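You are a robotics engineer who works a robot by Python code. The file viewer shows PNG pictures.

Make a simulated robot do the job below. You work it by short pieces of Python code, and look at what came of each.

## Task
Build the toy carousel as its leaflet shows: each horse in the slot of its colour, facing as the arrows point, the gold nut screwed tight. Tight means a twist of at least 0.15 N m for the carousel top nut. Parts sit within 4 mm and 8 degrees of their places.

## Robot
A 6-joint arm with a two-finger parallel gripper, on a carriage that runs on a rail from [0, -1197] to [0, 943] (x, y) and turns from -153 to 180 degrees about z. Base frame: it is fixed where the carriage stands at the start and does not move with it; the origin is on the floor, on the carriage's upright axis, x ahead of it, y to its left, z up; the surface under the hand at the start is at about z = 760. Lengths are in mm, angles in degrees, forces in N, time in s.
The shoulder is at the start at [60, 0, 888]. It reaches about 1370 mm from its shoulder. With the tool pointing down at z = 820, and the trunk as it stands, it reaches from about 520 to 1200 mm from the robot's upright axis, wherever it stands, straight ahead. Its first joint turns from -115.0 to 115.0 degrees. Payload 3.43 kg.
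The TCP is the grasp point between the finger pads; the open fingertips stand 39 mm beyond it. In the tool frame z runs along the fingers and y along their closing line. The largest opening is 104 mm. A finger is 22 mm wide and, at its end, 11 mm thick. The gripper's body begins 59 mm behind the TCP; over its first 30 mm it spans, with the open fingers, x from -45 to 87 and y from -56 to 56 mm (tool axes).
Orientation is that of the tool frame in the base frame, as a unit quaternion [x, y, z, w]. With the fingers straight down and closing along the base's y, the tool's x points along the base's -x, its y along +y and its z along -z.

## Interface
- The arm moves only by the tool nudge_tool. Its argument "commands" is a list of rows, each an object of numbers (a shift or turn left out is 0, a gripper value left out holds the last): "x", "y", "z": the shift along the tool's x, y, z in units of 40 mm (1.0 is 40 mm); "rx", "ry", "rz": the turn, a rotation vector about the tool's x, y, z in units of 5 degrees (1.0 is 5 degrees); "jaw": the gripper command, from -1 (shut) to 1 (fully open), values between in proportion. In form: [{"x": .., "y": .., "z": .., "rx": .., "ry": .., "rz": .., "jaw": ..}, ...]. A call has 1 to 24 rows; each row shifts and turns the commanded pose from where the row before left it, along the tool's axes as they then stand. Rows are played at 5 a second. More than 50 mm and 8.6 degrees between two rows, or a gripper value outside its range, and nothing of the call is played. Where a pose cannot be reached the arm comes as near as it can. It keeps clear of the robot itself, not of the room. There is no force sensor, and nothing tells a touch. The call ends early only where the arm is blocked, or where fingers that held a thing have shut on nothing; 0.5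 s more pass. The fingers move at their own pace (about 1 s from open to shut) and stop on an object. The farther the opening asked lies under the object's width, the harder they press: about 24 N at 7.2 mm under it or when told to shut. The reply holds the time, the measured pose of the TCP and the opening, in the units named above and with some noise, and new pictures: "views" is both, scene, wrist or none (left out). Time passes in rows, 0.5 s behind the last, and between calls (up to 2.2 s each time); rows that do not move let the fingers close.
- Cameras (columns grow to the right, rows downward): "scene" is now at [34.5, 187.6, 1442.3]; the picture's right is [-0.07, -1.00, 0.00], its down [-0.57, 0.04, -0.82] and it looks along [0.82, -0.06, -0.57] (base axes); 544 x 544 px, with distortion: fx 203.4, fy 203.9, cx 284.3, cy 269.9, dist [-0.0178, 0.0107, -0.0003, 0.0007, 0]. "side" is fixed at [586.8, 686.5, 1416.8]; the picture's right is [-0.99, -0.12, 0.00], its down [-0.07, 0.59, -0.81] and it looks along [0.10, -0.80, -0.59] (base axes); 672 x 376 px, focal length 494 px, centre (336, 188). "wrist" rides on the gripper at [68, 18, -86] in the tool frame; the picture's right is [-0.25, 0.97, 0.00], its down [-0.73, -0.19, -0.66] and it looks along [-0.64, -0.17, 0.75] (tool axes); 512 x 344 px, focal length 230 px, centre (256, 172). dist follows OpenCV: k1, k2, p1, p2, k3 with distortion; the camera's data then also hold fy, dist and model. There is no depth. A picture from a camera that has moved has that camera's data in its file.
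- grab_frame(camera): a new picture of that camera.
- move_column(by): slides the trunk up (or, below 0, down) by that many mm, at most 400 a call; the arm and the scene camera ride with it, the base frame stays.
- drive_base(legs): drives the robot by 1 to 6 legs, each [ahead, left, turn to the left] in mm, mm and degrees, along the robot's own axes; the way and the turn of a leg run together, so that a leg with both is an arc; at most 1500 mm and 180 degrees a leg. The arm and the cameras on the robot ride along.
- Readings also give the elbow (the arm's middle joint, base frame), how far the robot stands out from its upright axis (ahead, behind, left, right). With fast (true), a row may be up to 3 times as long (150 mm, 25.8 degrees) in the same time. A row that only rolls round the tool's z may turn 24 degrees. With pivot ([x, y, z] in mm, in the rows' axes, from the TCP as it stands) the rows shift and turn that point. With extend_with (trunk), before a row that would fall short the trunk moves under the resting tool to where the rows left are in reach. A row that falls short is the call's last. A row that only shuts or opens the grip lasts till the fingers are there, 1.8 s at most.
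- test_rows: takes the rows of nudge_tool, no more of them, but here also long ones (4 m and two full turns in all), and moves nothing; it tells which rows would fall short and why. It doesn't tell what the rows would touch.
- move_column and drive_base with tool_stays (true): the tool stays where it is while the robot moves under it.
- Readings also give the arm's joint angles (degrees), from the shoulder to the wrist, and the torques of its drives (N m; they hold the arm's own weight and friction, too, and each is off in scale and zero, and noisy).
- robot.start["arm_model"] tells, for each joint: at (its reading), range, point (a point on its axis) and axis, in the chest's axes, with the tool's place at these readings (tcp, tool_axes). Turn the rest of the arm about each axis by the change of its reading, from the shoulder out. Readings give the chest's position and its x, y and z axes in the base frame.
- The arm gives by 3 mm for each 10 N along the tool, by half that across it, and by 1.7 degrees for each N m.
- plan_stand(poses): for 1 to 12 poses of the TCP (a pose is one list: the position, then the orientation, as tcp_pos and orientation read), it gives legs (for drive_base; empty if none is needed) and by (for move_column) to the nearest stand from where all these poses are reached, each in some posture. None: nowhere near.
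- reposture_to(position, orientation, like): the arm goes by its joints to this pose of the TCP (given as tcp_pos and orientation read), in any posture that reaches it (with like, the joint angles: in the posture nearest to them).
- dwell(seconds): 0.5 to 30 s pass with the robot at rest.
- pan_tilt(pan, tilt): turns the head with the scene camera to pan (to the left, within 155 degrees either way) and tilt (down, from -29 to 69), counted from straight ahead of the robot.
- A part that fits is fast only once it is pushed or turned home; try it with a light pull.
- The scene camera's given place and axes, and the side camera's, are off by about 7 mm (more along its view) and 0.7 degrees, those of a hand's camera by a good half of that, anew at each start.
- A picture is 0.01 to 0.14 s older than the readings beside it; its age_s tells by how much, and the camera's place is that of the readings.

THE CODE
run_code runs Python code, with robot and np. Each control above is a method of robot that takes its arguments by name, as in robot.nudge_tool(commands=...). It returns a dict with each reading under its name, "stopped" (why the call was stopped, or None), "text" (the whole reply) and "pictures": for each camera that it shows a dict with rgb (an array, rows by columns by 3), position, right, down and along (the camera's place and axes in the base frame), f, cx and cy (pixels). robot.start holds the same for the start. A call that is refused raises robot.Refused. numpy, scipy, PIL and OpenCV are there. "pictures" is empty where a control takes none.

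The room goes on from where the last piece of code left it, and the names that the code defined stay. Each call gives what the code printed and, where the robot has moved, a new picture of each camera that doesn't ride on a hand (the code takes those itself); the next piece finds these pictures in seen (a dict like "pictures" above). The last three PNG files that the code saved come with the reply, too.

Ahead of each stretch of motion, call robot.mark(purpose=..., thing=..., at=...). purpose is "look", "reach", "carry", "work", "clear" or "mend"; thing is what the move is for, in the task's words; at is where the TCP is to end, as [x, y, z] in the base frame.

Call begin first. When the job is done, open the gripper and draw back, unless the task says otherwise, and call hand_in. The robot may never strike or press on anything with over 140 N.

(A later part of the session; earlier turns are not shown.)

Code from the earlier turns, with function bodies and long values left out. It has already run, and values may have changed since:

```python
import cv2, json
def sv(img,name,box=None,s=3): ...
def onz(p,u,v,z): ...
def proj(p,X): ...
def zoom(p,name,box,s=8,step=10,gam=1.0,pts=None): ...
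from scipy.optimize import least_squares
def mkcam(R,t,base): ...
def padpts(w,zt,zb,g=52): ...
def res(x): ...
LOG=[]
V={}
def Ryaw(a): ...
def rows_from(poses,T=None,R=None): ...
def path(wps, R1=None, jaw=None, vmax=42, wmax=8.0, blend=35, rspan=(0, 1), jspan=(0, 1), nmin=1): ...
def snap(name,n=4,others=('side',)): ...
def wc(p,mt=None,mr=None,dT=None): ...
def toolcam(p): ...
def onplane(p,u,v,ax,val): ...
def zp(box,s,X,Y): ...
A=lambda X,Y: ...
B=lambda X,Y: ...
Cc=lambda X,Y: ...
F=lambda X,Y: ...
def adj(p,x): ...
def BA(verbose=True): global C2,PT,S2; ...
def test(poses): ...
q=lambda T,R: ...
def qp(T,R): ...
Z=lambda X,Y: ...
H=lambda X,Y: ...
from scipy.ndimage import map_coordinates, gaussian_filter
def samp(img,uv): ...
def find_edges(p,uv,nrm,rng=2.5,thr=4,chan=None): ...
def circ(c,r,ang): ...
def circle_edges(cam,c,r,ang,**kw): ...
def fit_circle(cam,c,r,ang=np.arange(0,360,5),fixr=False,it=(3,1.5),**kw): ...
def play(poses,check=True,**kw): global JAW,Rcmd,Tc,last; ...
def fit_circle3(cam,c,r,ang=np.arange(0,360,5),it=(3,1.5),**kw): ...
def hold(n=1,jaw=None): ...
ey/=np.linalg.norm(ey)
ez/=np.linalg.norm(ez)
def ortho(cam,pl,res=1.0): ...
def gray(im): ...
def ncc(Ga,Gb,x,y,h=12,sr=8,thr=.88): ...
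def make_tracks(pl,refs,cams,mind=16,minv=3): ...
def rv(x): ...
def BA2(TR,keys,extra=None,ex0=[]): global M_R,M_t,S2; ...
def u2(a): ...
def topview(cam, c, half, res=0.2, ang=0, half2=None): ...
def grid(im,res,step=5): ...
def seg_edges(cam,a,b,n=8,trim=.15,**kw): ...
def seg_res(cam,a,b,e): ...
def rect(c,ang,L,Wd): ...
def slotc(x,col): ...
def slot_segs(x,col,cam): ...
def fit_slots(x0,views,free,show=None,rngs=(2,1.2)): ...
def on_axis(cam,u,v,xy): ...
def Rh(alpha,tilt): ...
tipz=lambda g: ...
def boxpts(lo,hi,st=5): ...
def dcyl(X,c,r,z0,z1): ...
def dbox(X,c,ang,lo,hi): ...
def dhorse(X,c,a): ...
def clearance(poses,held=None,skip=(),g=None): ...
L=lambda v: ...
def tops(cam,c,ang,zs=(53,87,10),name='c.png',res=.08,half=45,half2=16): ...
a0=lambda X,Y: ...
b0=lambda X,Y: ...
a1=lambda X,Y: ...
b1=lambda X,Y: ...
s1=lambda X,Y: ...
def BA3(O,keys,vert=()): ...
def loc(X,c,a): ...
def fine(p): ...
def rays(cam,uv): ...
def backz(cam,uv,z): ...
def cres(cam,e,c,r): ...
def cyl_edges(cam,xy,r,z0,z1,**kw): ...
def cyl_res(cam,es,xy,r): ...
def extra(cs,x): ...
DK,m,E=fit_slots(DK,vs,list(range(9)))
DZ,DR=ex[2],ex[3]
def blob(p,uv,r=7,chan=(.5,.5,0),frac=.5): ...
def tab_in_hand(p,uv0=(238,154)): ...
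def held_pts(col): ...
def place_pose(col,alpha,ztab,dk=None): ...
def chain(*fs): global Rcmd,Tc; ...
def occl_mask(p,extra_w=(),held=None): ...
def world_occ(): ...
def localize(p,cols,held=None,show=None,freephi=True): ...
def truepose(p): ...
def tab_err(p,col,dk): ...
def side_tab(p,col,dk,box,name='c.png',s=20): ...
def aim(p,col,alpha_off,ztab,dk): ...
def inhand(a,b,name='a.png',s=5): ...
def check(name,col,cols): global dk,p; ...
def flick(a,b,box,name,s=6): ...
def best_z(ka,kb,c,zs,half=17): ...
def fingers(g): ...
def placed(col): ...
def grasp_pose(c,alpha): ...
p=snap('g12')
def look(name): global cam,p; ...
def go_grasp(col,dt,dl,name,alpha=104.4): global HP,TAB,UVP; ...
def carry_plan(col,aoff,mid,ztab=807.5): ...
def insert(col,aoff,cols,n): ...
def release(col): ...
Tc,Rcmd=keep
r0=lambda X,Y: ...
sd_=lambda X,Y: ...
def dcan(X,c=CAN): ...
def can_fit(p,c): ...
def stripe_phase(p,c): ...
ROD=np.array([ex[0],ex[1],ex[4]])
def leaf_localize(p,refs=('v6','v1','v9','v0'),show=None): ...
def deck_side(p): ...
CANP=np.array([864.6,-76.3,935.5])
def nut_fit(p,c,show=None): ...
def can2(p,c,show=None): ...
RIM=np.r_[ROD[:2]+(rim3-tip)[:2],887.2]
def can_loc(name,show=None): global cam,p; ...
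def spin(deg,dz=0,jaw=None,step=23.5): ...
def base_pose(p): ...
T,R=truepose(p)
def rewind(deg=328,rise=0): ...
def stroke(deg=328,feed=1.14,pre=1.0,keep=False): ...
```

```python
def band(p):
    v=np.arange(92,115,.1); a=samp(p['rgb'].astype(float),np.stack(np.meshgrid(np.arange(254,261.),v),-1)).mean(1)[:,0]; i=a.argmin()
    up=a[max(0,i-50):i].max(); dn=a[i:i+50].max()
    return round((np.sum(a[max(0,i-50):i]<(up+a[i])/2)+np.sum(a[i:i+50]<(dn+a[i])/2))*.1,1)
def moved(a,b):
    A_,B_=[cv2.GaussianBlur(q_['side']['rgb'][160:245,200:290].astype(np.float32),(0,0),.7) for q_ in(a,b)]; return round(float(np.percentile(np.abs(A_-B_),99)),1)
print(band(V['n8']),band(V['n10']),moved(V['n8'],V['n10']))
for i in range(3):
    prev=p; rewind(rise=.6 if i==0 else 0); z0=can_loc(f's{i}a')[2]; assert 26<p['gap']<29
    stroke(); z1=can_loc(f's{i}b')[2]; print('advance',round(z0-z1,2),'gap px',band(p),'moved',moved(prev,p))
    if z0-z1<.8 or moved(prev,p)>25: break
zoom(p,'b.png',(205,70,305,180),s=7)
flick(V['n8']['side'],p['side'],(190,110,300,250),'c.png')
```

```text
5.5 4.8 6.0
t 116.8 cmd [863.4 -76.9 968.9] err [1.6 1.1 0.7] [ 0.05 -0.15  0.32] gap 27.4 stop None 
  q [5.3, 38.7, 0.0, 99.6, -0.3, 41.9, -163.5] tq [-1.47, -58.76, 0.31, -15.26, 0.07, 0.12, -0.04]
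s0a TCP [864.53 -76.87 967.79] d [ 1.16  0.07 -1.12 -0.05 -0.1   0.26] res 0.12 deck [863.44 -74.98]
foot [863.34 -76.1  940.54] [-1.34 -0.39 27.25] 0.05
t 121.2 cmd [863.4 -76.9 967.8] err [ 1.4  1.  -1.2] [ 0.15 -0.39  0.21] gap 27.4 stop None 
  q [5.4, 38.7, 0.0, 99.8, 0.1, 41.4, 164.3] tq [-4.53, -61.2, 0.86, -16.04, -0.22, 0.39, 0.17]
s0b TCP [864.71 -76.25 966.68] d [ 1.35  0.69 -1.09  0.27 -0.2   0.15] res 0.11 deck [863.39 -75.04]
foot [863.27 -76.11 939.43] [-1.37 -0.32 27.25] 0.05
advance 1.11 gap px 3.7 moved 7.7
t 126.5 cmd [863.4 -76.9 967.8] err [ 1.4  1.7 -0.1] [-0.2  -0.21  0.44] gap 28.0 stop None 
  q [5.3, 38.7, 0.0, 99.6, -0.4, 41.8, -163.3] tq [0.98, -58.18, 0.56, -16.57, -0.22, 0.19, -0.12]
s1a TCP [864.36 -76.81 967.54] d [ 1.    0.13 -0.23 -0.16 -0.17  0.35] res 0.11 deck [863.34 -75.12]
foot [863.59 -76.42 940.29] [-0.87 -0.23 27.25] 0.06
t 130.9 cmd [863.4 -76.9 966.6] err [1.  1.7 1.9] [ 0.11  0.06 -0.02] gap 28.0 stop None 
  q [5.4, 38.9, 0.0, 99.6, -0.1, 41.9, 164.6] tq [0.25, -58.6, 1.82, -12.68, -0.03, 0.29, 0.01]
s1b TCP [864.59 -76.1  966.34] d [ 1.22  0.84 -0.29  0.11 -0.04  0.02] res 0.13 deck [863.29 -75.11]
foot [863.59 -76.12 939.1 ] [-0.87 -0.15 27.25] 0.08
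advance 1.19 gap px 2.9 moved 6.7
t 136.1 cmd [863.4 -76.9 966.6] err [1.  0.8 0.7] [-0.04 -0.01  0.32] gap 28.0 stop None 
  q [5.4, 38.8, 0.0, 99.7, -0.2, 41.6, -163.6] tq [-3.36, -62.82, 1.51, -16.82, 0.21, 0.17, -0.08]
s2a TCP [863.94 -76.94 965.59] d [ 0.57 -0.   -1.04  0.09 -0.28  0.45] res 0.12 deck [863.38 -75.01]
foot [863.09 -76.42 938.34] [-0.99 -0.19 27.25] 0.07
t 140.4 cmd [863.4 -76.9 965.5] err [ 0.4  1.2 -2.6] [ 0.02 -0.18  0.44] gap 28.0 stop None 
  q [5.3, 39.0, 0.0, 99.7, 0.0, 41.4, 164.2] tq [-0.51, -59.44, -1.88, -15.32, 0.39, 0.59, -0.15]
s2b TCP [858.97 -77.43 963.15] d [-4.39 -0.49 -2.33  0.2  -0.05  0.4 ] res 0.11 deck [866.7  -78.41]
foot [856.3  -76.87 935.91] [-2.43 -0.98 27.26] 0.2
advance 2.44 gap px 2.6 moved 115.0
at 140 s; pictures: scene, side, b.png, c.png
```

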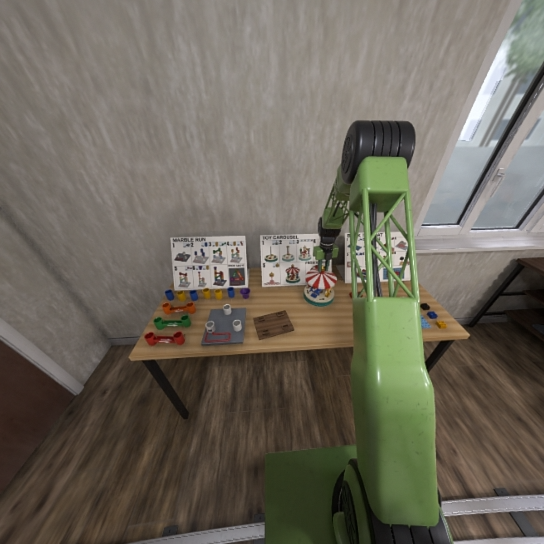

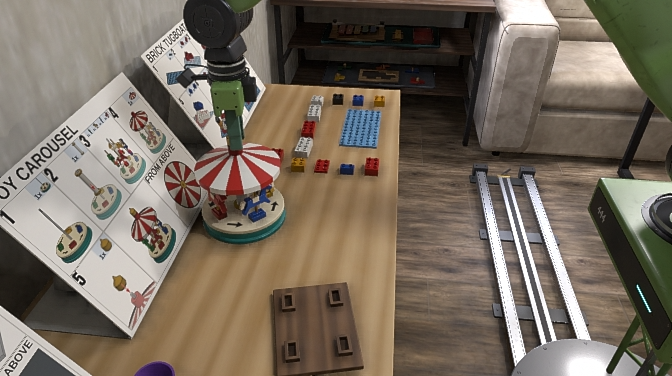

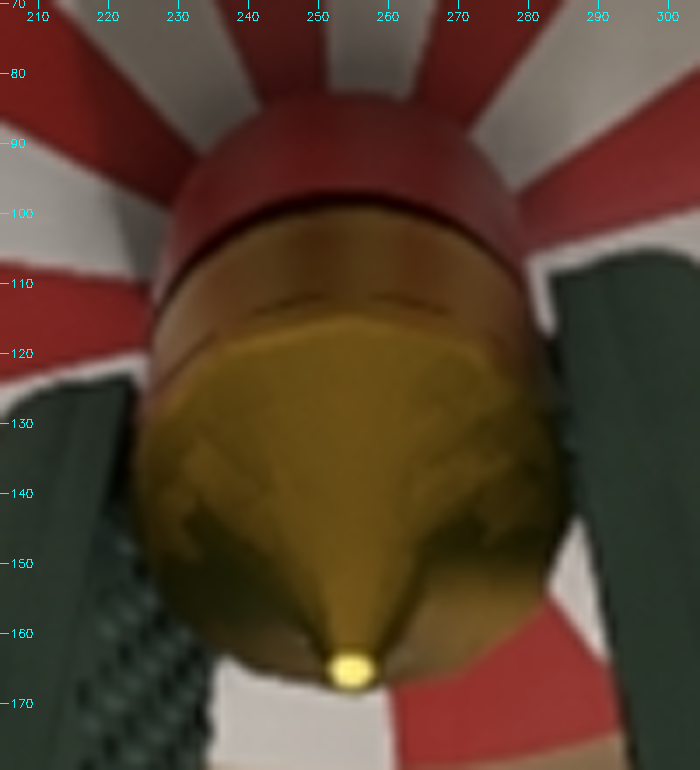

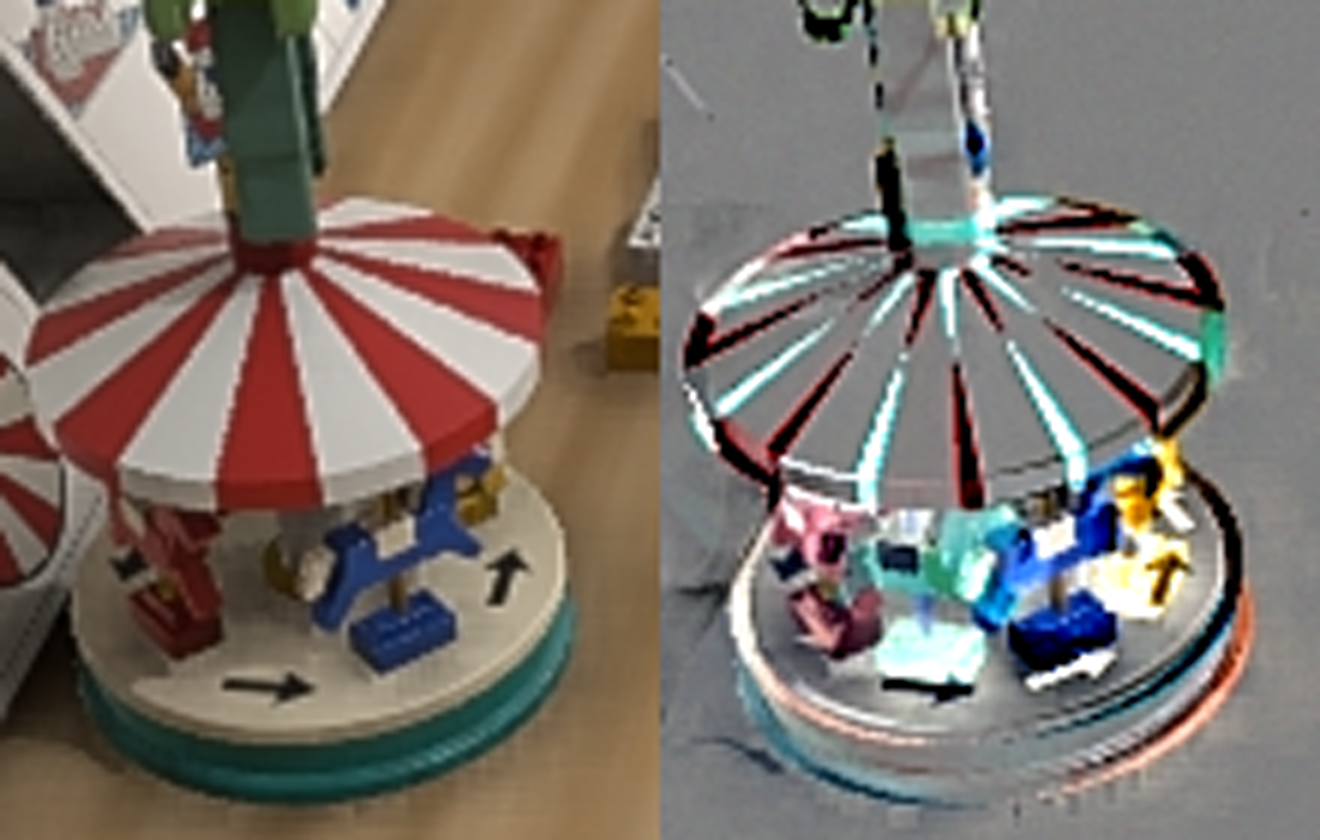

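```python
def deck_full(p,c0):
    sc=dict(S2,rgb=p['side']['rgb'])
    a=fit_circle(sc,np.r_[c0[:2],786],DR,ang=np.r_[30:170:3],it=(3,2,1),fixr=True,chan=[-1,0,0]); b=fit_circle(sc,np.r_[c0[:2],761.5],85,ang=np.r_[30:170:3],it=(3,2,1),fixr=True,chan=[1,-.3,-.3])
    c=fit_circle(sc,np.r_[c0[:2],887.2],82.7,ang=np.r_[210:260:3,320:375:3],it=(4,2,1),fixr=True)
    return a[0].round(1),b[0].round(1),c[0].round(1)
print(deck_full(V['s2a'],[864,-76])); print(deck_full(p,[868,-78]))
sc=dict(S2,rgb=p['side']['rgb']); c1=deck_full(p,[868,-78])[0]; c0=deck_full(V['s2a'],[864,-76])[0]
ims=[topview(dict(S2,rgb=q_['side']['rgb']),np.r_[DK[:2]+(c_-c0)[:2],792.3],100,.35) for q_,c_ in[(V['s2a'],c0),(p,c1)]]
sv(np.hstack([grid(i_,.35,20) for i_ in ims]),'a.png',s=1)
zoom(p,'b.png',(0,0,512,344),s=2.5,step=20)
sv(np.hstack([V[k]['rgb'][75:180,212:300] for k in['s1b','s2a','s2b']]),'c.png',s=5)
```

```text
(array([863.4, -75. , 786. ]), array([863.6, -75.6, 761.5]), array([864.2, -78.6, 887.2]))
(array([869.1, -73.4, 786. ]), array([869.3, -74.2, 761.5]), array([869.8, -76.2, 887.2]))
at 140 s; pictures: a.png, b.png, c.png
```

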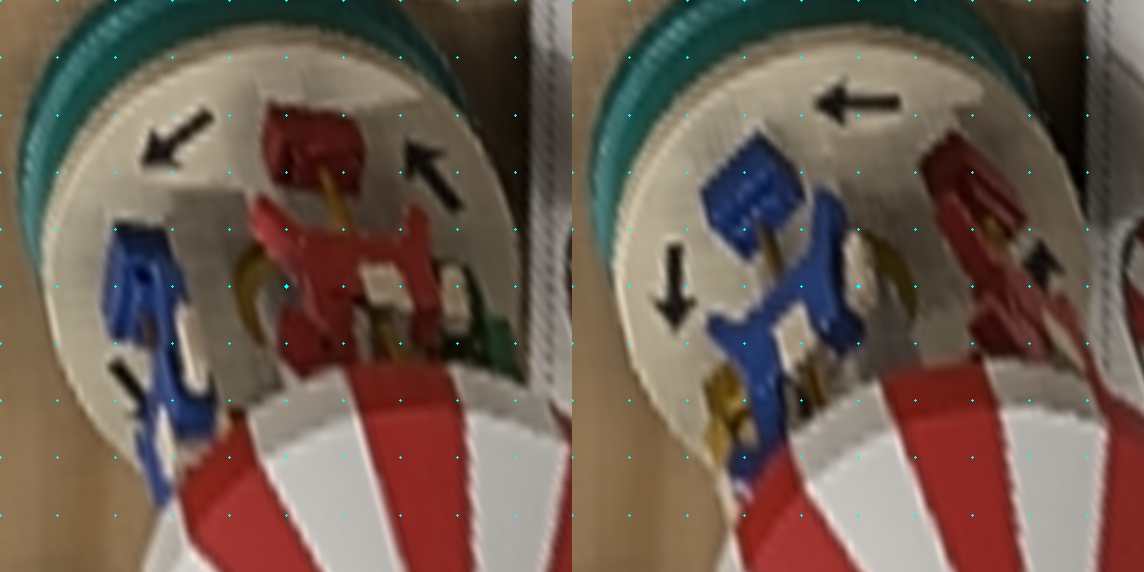

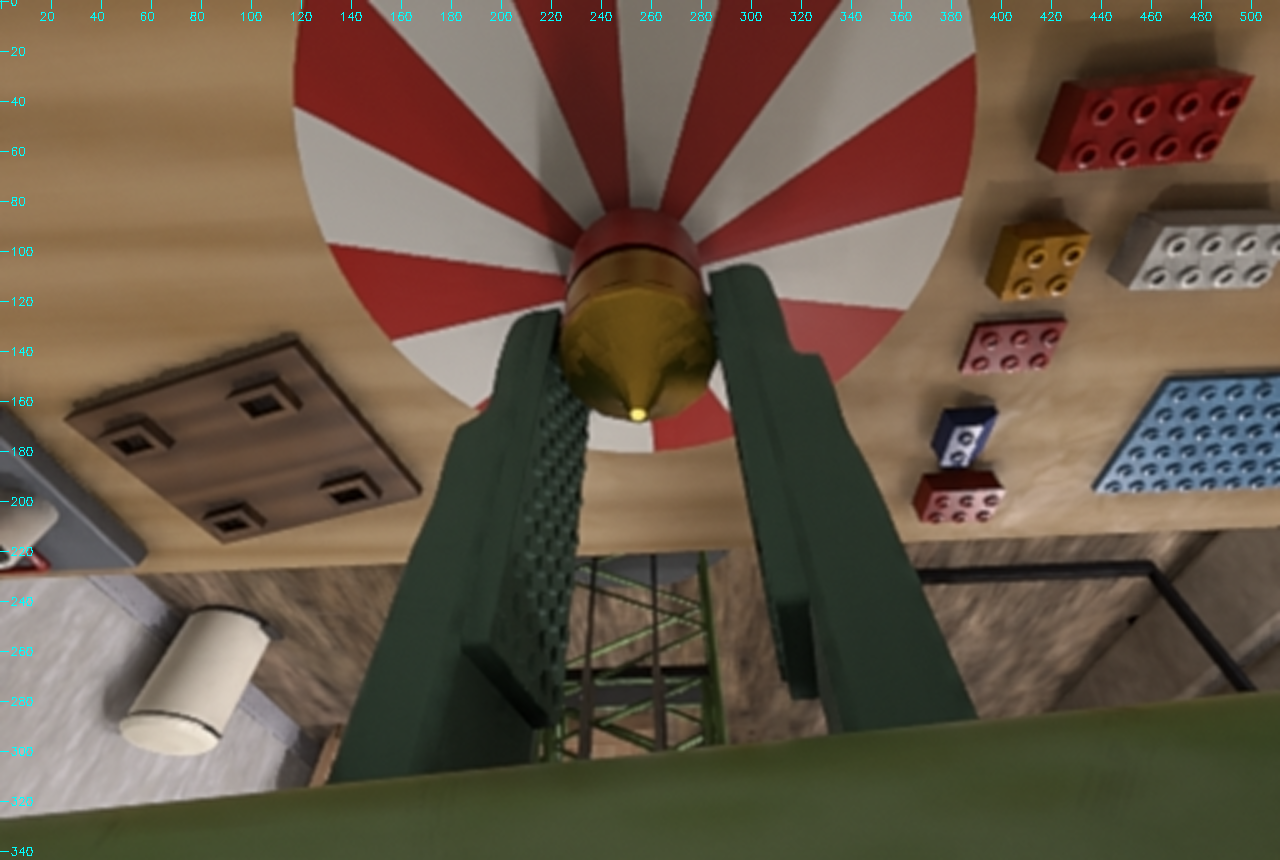

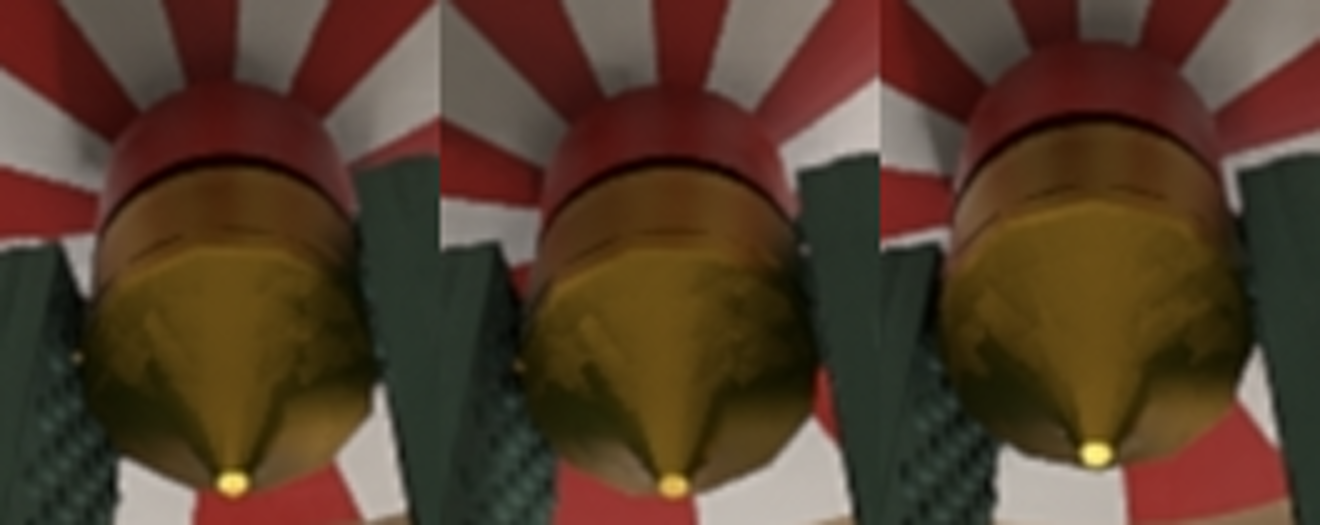

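```python
SH=np.array([5.6,1.7,0]); RIM=RIM+SH; ROD2=ROD+SH
def deck_side(p): return deck_full(p,[868,-75])
T1=Tc+SH+[-.4,0,.3]
robot.mark(purpose='mend',thing='gold nut',at=L(T1))
play(hold(1,42)+[((Tc+T1)/2,Rcmd,None),(T1,Rcmd,None)])
can_loc('t0'); print(deck_full(p,[868,-75])); T,R=truepose(p)
def nut_tip(p):
    im=p['rgb'].astype(float)[155:185,245:272]; g=gaussian_filter(im[...,0]+im[...,1]-2*im[...,2],1); j,i=np.unravel_index(g.argmax(),g.shape)
    return blob(p,(245+i,155+j),4,chan=(.5,.5,-1))[0]
for k in['n5','n8','n10','s0b','s1b','s2a','s2b','t0']:
    q_=V[k]; uv=nut_tip(q_); T_,R_=truepose(q_); print(k,uv.round(1),on_axis(wc(q_),*uv,(ROD2 if k=='t0' else ROD)[:2]).round(2))
zoom(p,'a.png',(195,70,315,185),s=8)
```

```text
t 141.8 cmd [868.6 -75.2 965.8] err [ 1.1 -0.5  0.5] [ 0.02 -0.18  0.33] gap 42.1 stop None 
  q [5.3, 39.2, 0.0, 98.9, 0.0, 42.1, 164.4] tq [-0.41, -61.07, 1.52, -17.25, 0.24, 0.04, 0.01]
t0 TCP [869.79 -74.96 965.16] d [ 1.22  0.28 -0.63  0.14 -0.07  0.36] res 0.12 deck [869.1 -73.4]
foot [868.59 -74.45 937.91] [-0.99 -0.7  27.25] 0.05
(array([869.1, -73.4, 786. ]), array([869.2, -74.1, 761.5]), array([870. , -76.5, 887.2]))
n5 [258.1 170. ] [864.14 -76.89 972.7 ]
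n8 [258.  170.4] [864.27 -76.08 971.73]
n10 [258.  171.8] [864.26 -76.27 970.52]
s0b [258.1 172.5] [864.27 -76.1  969.35]
s1b [258.1 171.3] [864.27 -75.99 968.41]
s2a [258.2 171.6] [864.09 -76.97 968.4 ]
s2b [254.9 165. ] [864.26 -76.4  967.94]
t0 [257.3 171.6] [869.86 -74.52 967.8 ]
at 142 s; pictures: scene, side, a.png
```

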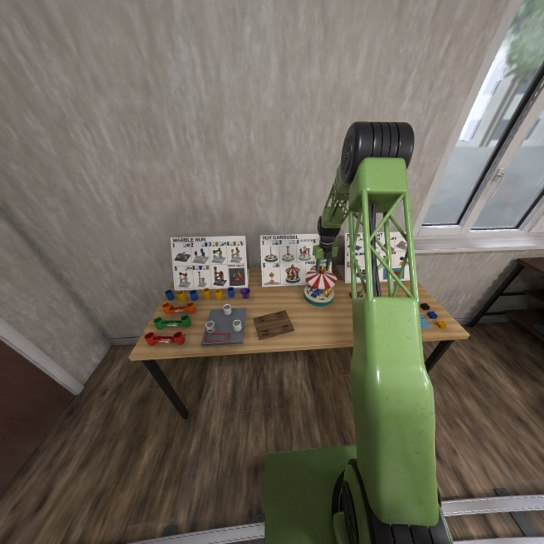

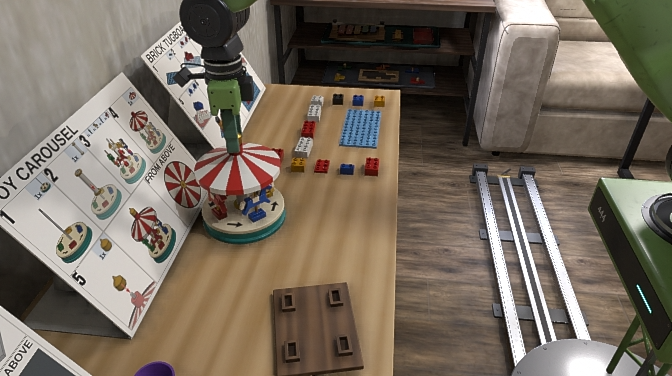

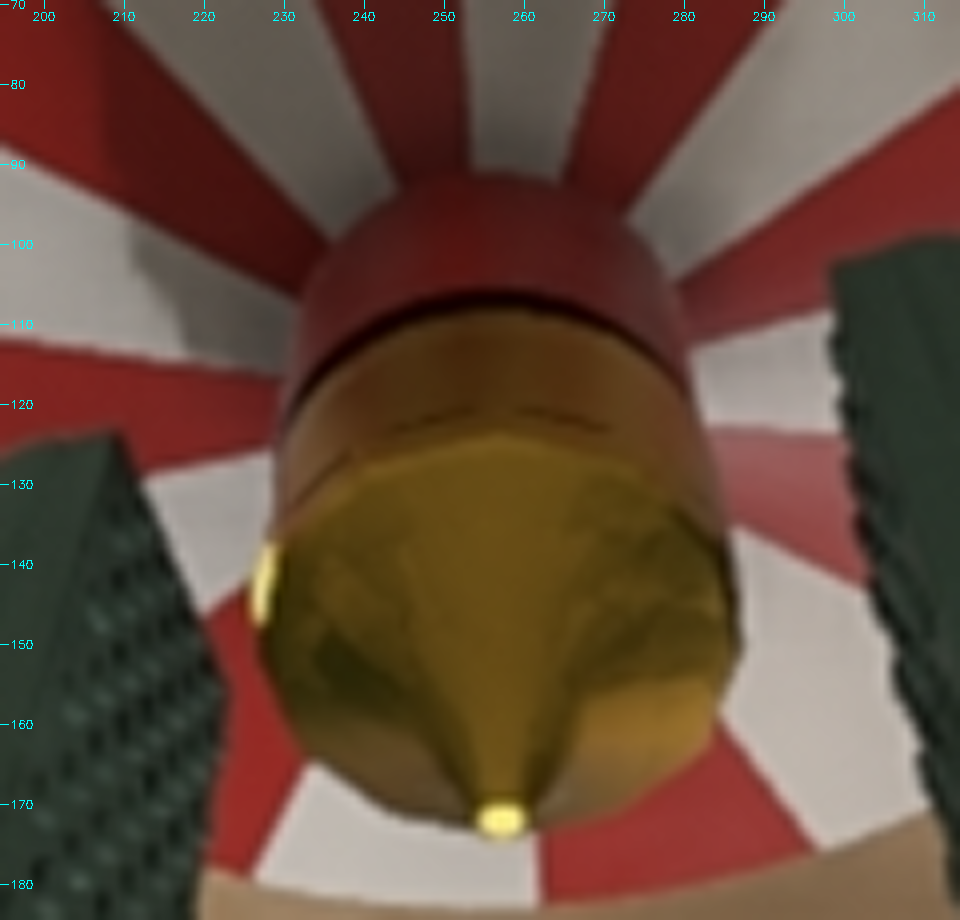

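```python
sv(np.hstack([ortho(wc(V[k]),(PT['leafR']+ey*255+ez*135,-ey,-ez,36,42),.07)[0] for k in['v10','v0']]),'a.png',s=1)
T1=Tc+[0,0,.5]
play([(T1,Rcmd,36),(T1,Rcmd,0),(T1,Rcmd,0)]+[(T1+[0,0,z],Rcmd,None) for z in(2,4,6)])
p=snap('t1'); print(deck_full(p,[868,-75]),nut_tip(p))
flick(V['t0']['side'],p['side'],(190,110,300,250),'c.png'); flick(V['t0'],p,(100,0,410,200),'b.png',s=2.2)
```

```text
t 143.9 cmd [868.6 -75.2 972.3] err [ 0.7  1.6 -4.5] [ 0.02 -0.18  0.33] gap 27.9 stop None 
  q [5.2, 39.1, 0.0, 98.8, 0.0, 42.4, 164.4] tq [-1.58, -71.15, -0.08, -20.46, 0.24, 0.1, 0.02]
(array([870.1, -75.4, 786. ]), array([870.1, -75.9, 761.5]), array([871.2, -79.4, 887.2])) [258.10627604 170.61590063]
at 144 s; pictures: scene, side, a.png, c.png, b.png
```

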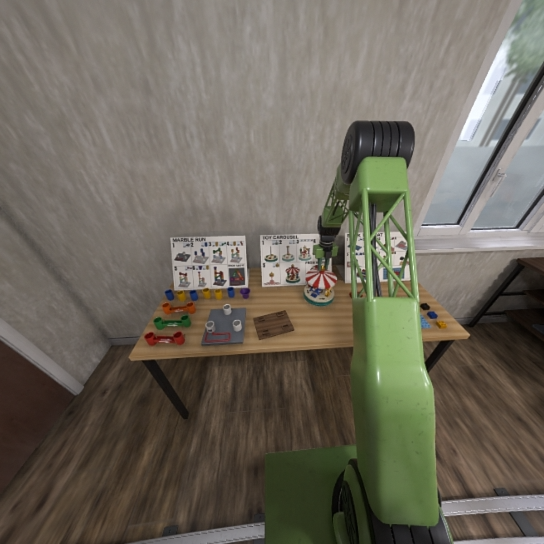

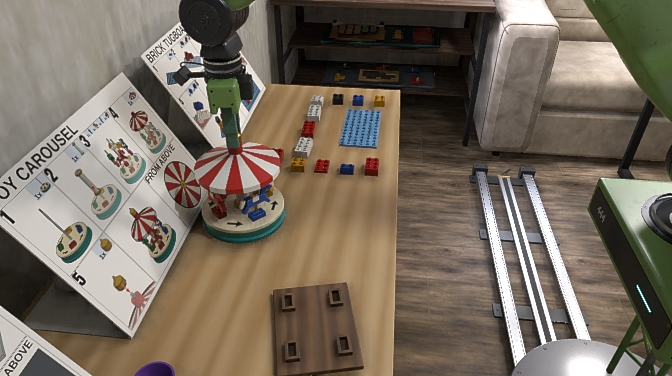

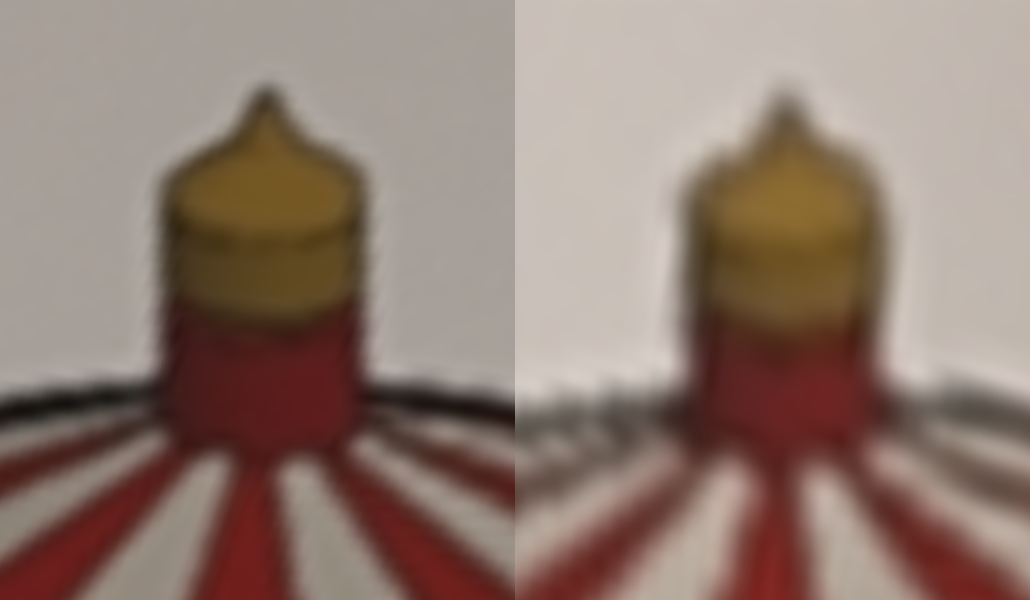

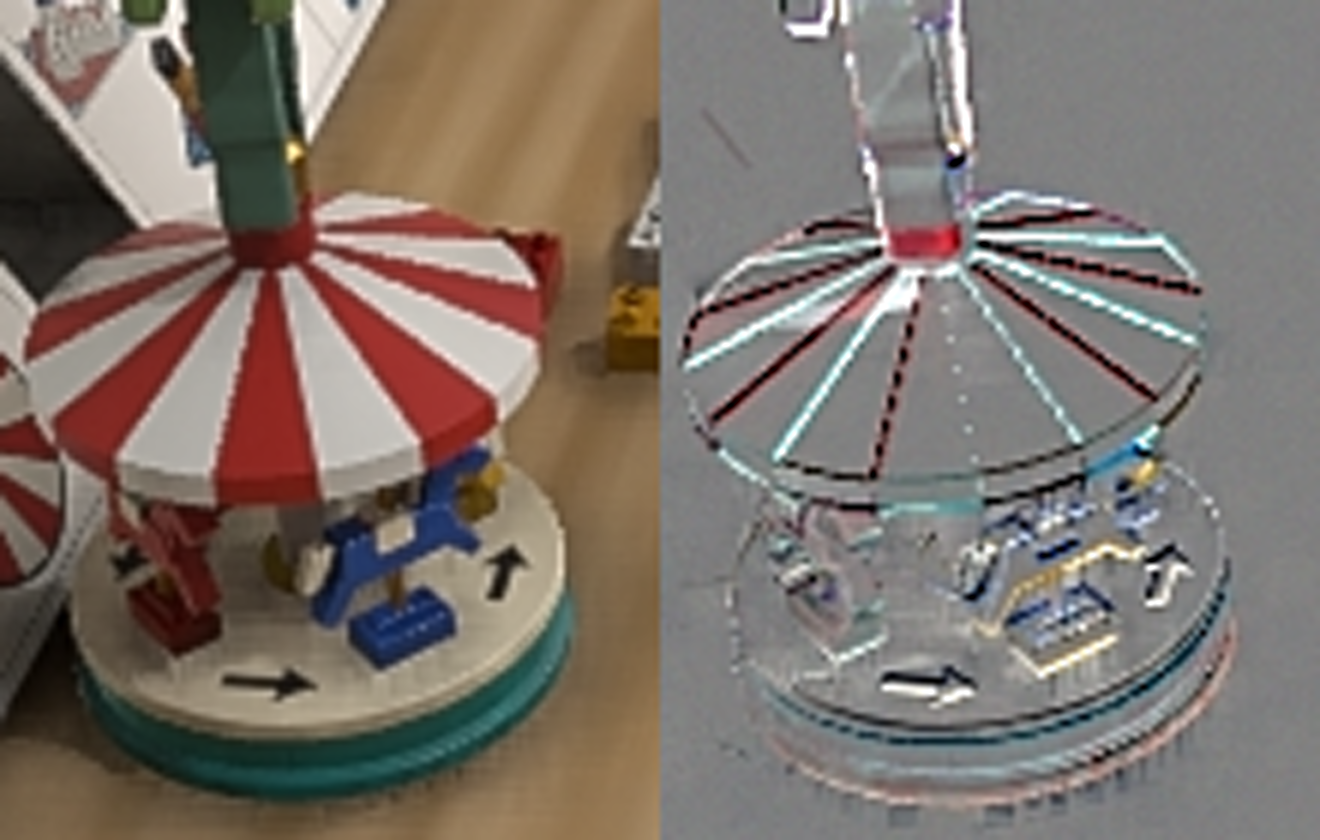

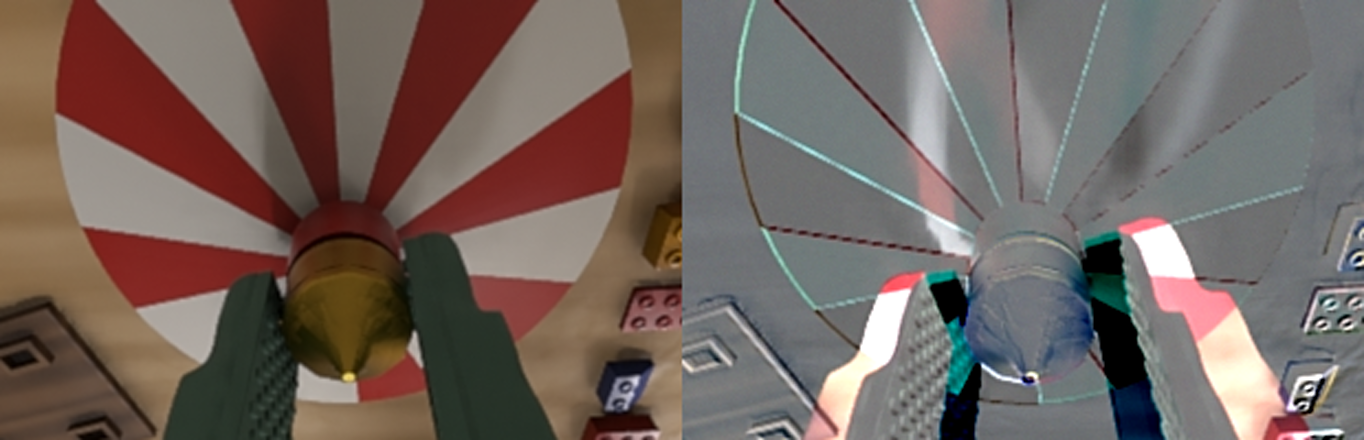

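```python
robot.mark(purpose='mend',thing='toy carousel',at=L(Tc-[0,0,6]))
T1=Tc.copy(); R1=Rcmd.copy()
ps=[(T1+[0,0,1],R1@rv([0,0,-a]),None) for a in(1.5,5.5,12,18.5,25,31.5,35.5,37)]+[(T1-[0,0,z],R1@rv([0,0,-37]),None) for z in(1.5,4,6.5,8.5)]
play(ps)
p=snap('t2'); c2_=deck_full(p,[868,-75]); print(c2_,nut_tip(p),band(p))
flick(V['s2a']['side'],p['side'],(190,110,300,250),'c.png'); flick(V['t1'],p,(100,0,410,200),'b.png',s=2.2)
ims=[topview(dict(S2,rgb=q_['side']['rgb']),np.r_[DK[:2]+(c_-c0)[:2],792.3],100,.35) for q_,c_ in[(V['s2a'],c0),(p,c2_[0])]]
sv(np.hstack([grid(i_,.35,20) for i_ in ims]),'a.png',s=1)
```

```text
t 146.6 cmd [868.6 -75.2 963.8] err [ 0.3 -0.1  2.2] [-0.16 -0.16  0.39] gap 27.9 stop None 
  q [5.2, 39.2, 0.0, 99.0, -0.3, 42.0, 127.8] tq [-4.7, -56.38, -0.48, -16.02, 0.67, -0.07, 0.01]
(array([868.1, -73.5, 786. ]), array([868.2, -74.2, 761.5]), array([868.9, -76.8, 887.2])) [258.18971983 170.51226914] 3.0
at 147 s; pictures: scene, side, c.png, b.png, a.png
```

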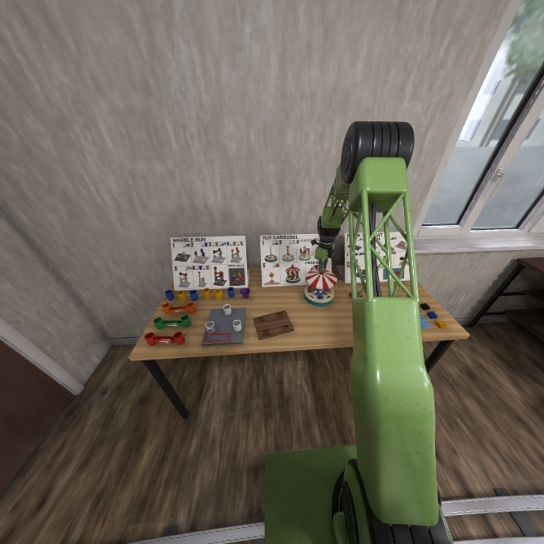

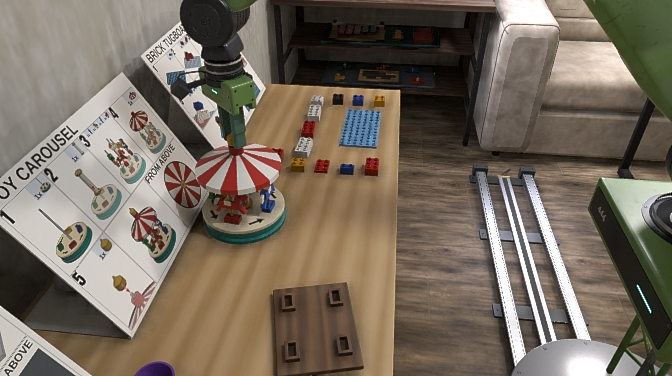

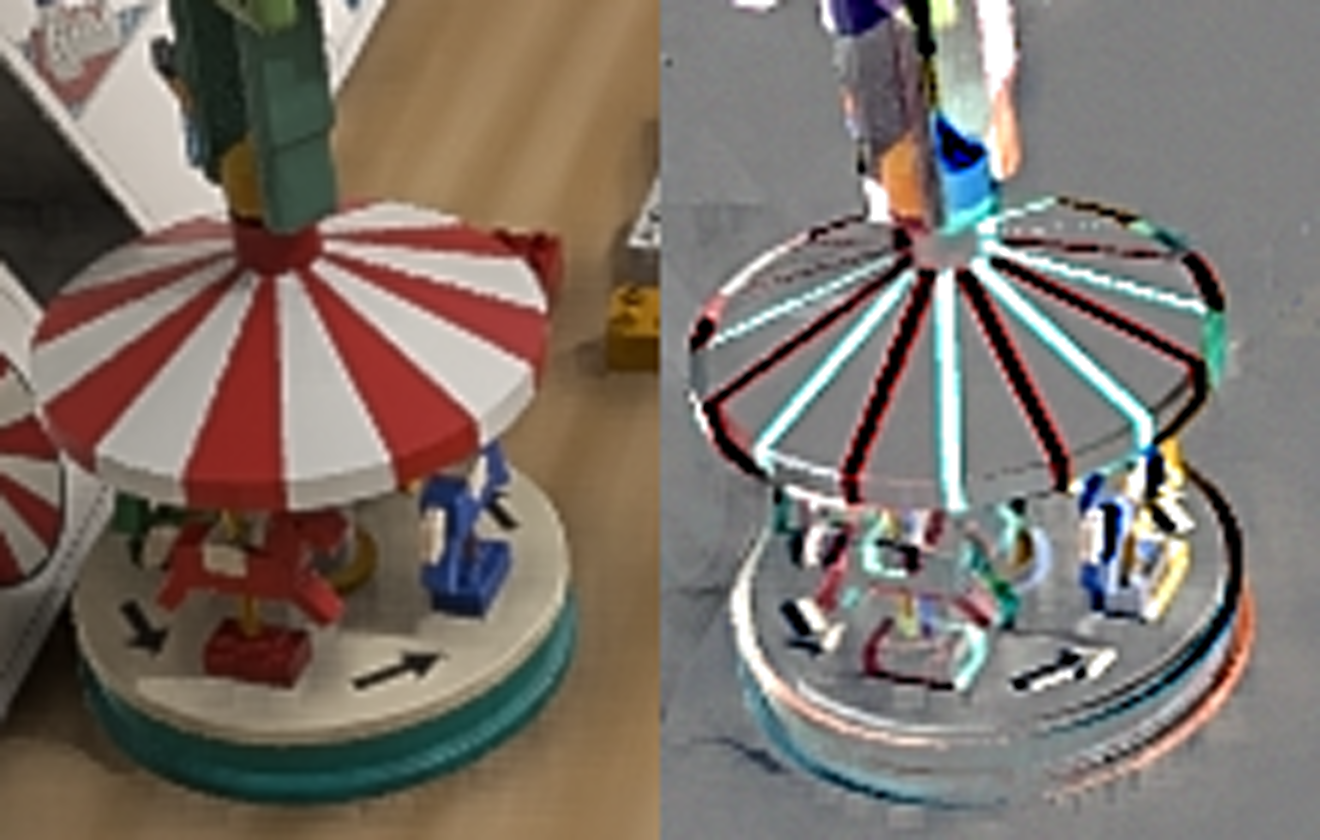

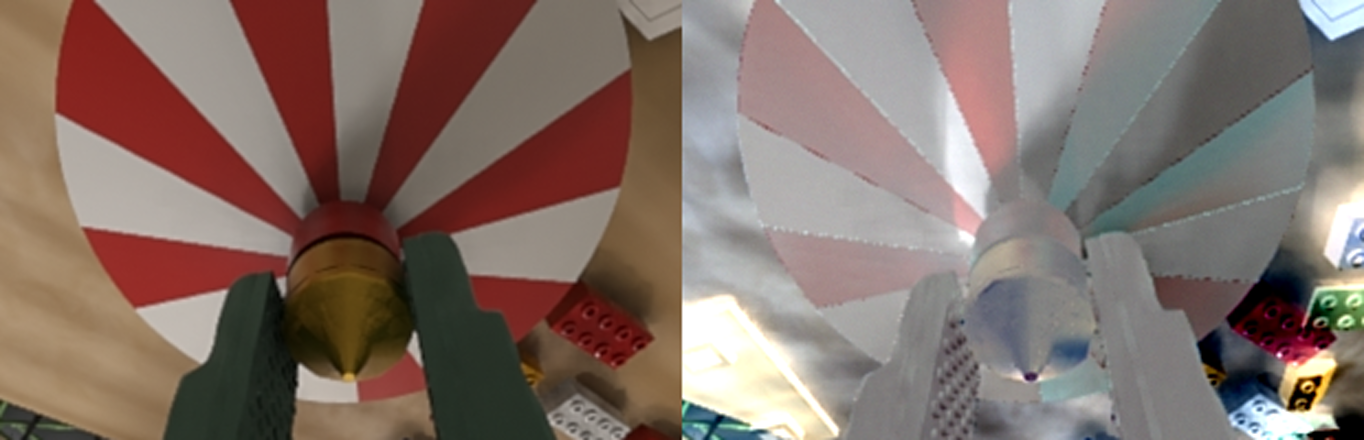

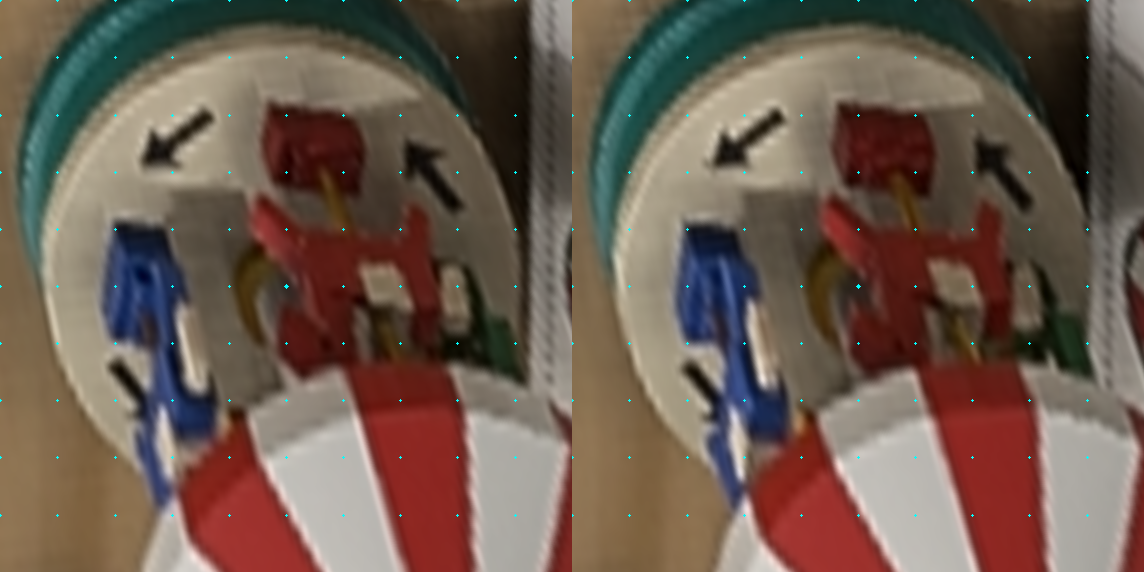

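```python
robot.mark(purpose='work',thing='gold nut',at=L(Tc))
R1=Rcmd.copy()
play([(Tc,R1@rv([0,0,a]),None) for a in(3,6,9,12)])
p=snap('t3'); print(fine(V['t2']),fine(p),deck_full(p,[868,-75]),nut_tip(p),band(p))
print('wrist torque at rest: mean %.2f sd %.2f'%(np.mean([l['r']['joint torques'][6] for l in LOG[:45]]),np.std([l['r']['joint torques'][6] for l in LOG[:45]])))
flick(V['t2']['side'],p['side'],(190,110,300,250),'c.png')
sv(np.hstack([(255*(V[k]['rgb'][85:180,212:300]/255.)**.7).astype(np.uint8) for k in['t2','t3']]),'a.png',s=7)
```

```text
t 147.8 cmd [868.6 -75.2 963.8] err [1.7 1.1 1.5] [-0.11 -0.24  0.53] gap 27.9 stop None 
  q [5.2, 39.2, 0.0, 99.0, -0.4, 41.7, 139.6] tq [-2.81, -57.54, 0.58, -14.65, 0.17, -0.55, -0.02]
[ 0.03374388 -0.11852617  0.30687828] [-0.06978968 -0.30388201  0.47859187] (array([868.1, -73.5, 786. ]), array([868.1, -74.2, 761.5]), array([868.9, -76.8, 887.2])) [259.05819397 171.90778911] 2.6
wrist torque at rest: mean -0.01 sd 0.18
at 148 s; pictures: scene, side, c.png, a.png
```

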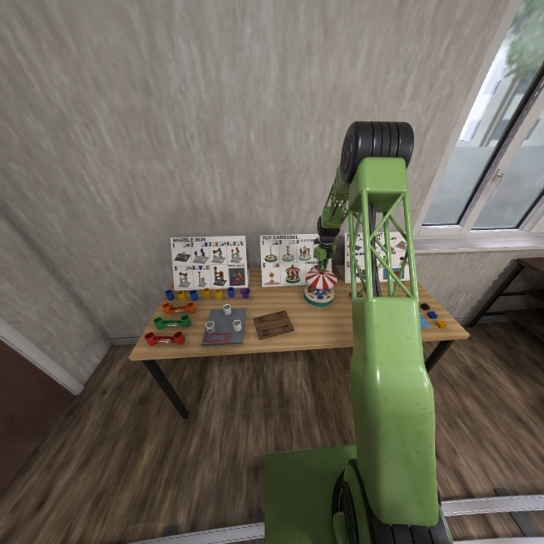

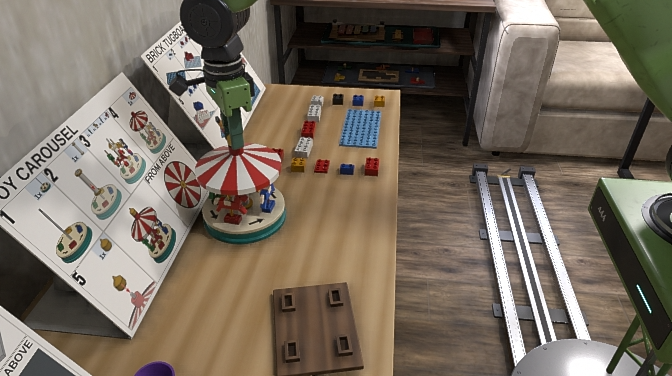

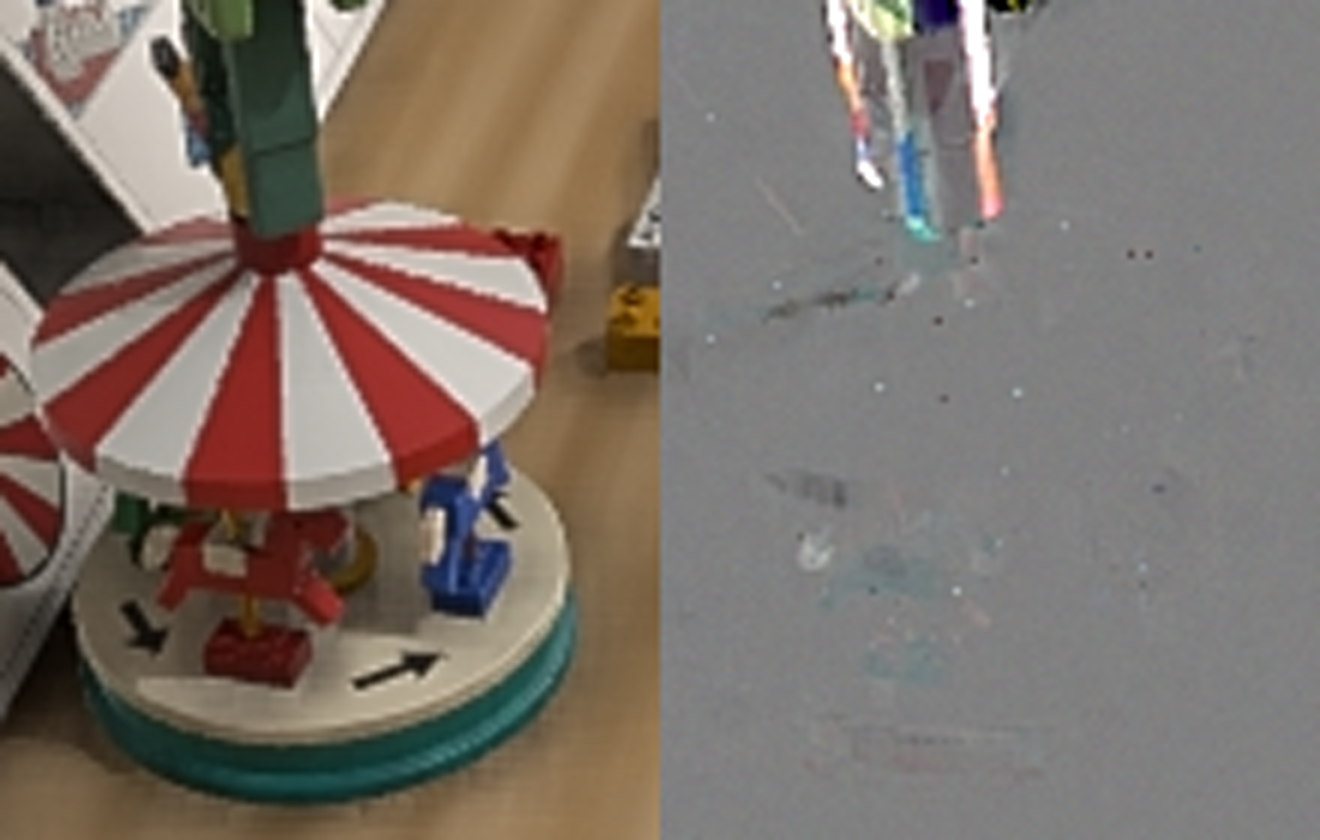

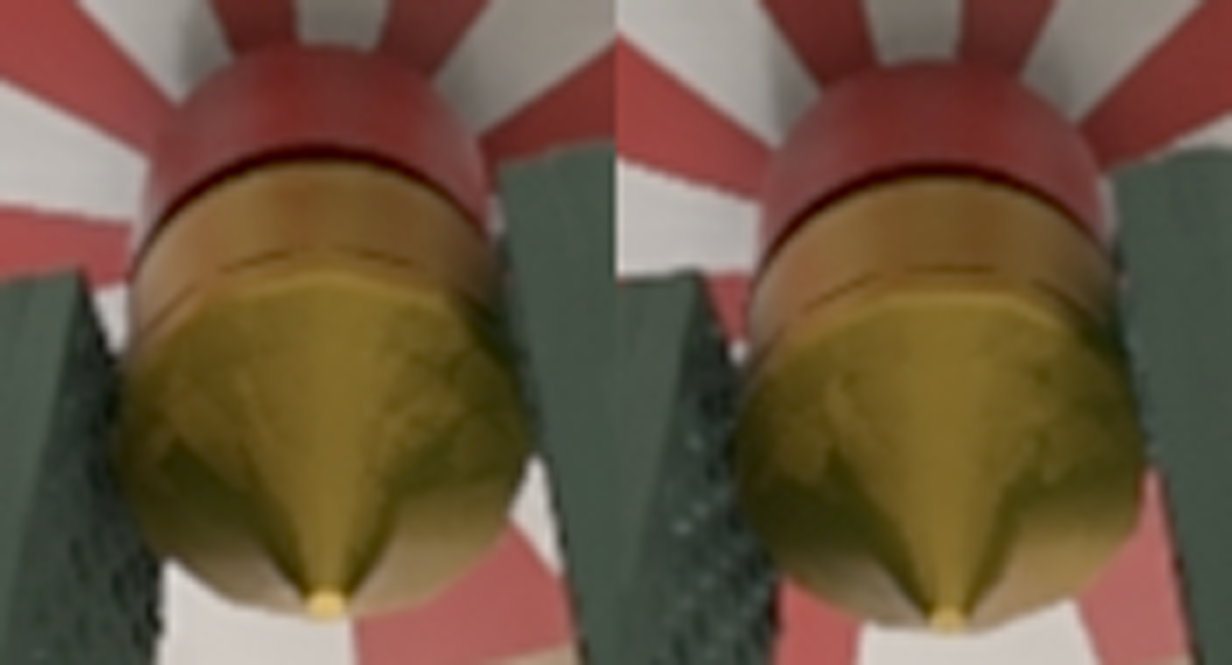

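```python
def rel_pose(a,b):
    # pose of view b against view a from features on the table and on the floor
    for q_ in(a,b):
        q_['d']=np.r_[np.array([1,.6,0])*.5+(q_['Tm']-q_['T'])*[.5,.5,1],fine(q_)]
    Xs=[];us=[]
    for pl,res_ in[((np.array([560,-560,772.]),np.array([0,1.,0]),np.array([1.,0,0]),1100,420),1.2),((np.array([-900,-1800,0.]),np.array([0,1.,0]),np.array([1.,0,0]),3600,1300),6)]:
        (A_,ua),(B_,ub)=ortho(wc(a),pl,res_),ortho(wc(b),pl,res_); Ga,Gb=gray(A_),gray(B_)
        msk=occl_mask(dict(a,gap=44),[circ(RIM,90,np.arange(0,360,10))])|occl_mask(a); msk=cv2.dilate(msk,np.ones((17,17),np.uint8))
        ok=(cv2.remap(1-msk,ua[...,0],ua[...,1],cv2.INTER_NEAREST)>0).astype(np.uint8)
        for x,y in cv2.goodFeaturesToTrack(Ga,200,.003,8,mask=ok,blockSize=9)[:,0].astype(int):
            X=pl[0]+res_*(x*pl[1]+y*pl[2])
            if pl[0][2]==0 and onz(wc(a),*ua[y,x],760)[0]>520: continue
            m=ncc(Ga,Gb,x,y,h=9,sr=4,thr=.93)
            if m is not None: Xs.append(X); us.append(proj(wc(b),pl[0]+res_*(m[0]*pl[1]+m[1]*pl[2]))[0])
    s=least_squares(lambda x:np.r_[((proj(wc(b,dT=x),Xs)-us)/.15).ravel(),(x-b['d'])/[1.5,1.5,1.5,.3,.3,.5]],b['d'],loss='cauchy')
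    return len(Xs),(s.x-a['d']).round(2),np.sqrt(np.diag(np.linalg.pinv(s.jac.T@s.jac))).round(2)
for a,b in[('s1b','s2b'),('s2b','t0'),('n10','s2b'),('t2','t3'),('n10','t0')]: print(a,b,rel_pose(dict(V[a]),dict(V[b])))
tq=[]
for i in range(5):
    last=robot.dwell(seconds=.5); tq.append(last['joint torques'][6]); print(last['joint angles'],last['joint torques'],last['finger_gap'])
print(np.mean(tq)); p=snap('t4'); print(rel_pose(dict(V['t3']),dict(p)))
print([l['r']['joint torques'][6] for l in LOG[-18:]])
```

```text
s1b s2b (121, array([ 0.32,  0.62, -2.24,  0.  , -0.11,  0.29]), array([0.06, 0.09, 0.06, 0.01, 0.01, 0.01]))
s2b t0 (128, array([ 0.04, -0.93,  1.69, -0.02,  0.02, -0.  ]), array([0.06, 0.1 , 0.06, 0.01, 0.01, 0.01]))
n10 s2b (121, array([ 0.72,  0.76, -1.91, -0.06, -0.07,  0.25]), array([0.06, 0.09, 0.06, 0.01, 0.01, 0.01]))
t2 t3 (29, array([ 0.36,  0.55, -0.86, -0.08, -0.25,  0.22]), array([0.15, 0.15, 0.17, 0.03, 0.01, 0.02]))
n10 t0 (122, array([ 0.84, -0.21, -0.25, -0.07, -0.04,  0.24]), array([0.07, 0.09, 0.07, 0.01, 0.01, 0.01]))
[5.2, 39.2, 0.0, 99.0, -0.4, 41.7, 139.7] [-1.98, -54.9, -1.03, -12.17, 0.2, -0.67, 0.11] 27.9
[5.1, 39.2, 0.0, 99.1, -0.4, 41.7, 139.7] [-2.56, -56.83, -0.91, -13.24, 0.59, -0.24, -0.06] 27.9
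[5.1, 39.2, 0.0, 99.1, -0.4, 41.7, 139.8] [-2.36, -55.56, 1.55, -13.68, -0.05, -0.09, 0.02] 27.9
[5.1, 39.2, 0.0, 99.1, -0.4, 41.7, 139.8] [-0.88, -59.21, 1.3, -16.14, 0.28, -0.26, 0.58] 27.9
[5.1, 39.2, 0.0, 99.1, -0.4, 41.7, 139.9] [-1.65, -56.89, 0.35, -14.28, -0.02, -0.55, 0.07] 27.9
0.144
(86, array([-0.  ,  0.  , -0.03, -0.05, -0.03, -0.2 ]), array([0.05, 0.07, 0.06, 0.01, 0.01, 0.01]))
[-0.01, -0.26, -0.14, -0.07, -0.48, -0.47, 0.04, -0.07, -0.04, 0.17, -0.12, 0.01, -0.08, -0.15, 0.01, 0.02, 0.01, -0.02]
at 150 s; pictures: scene, side
```

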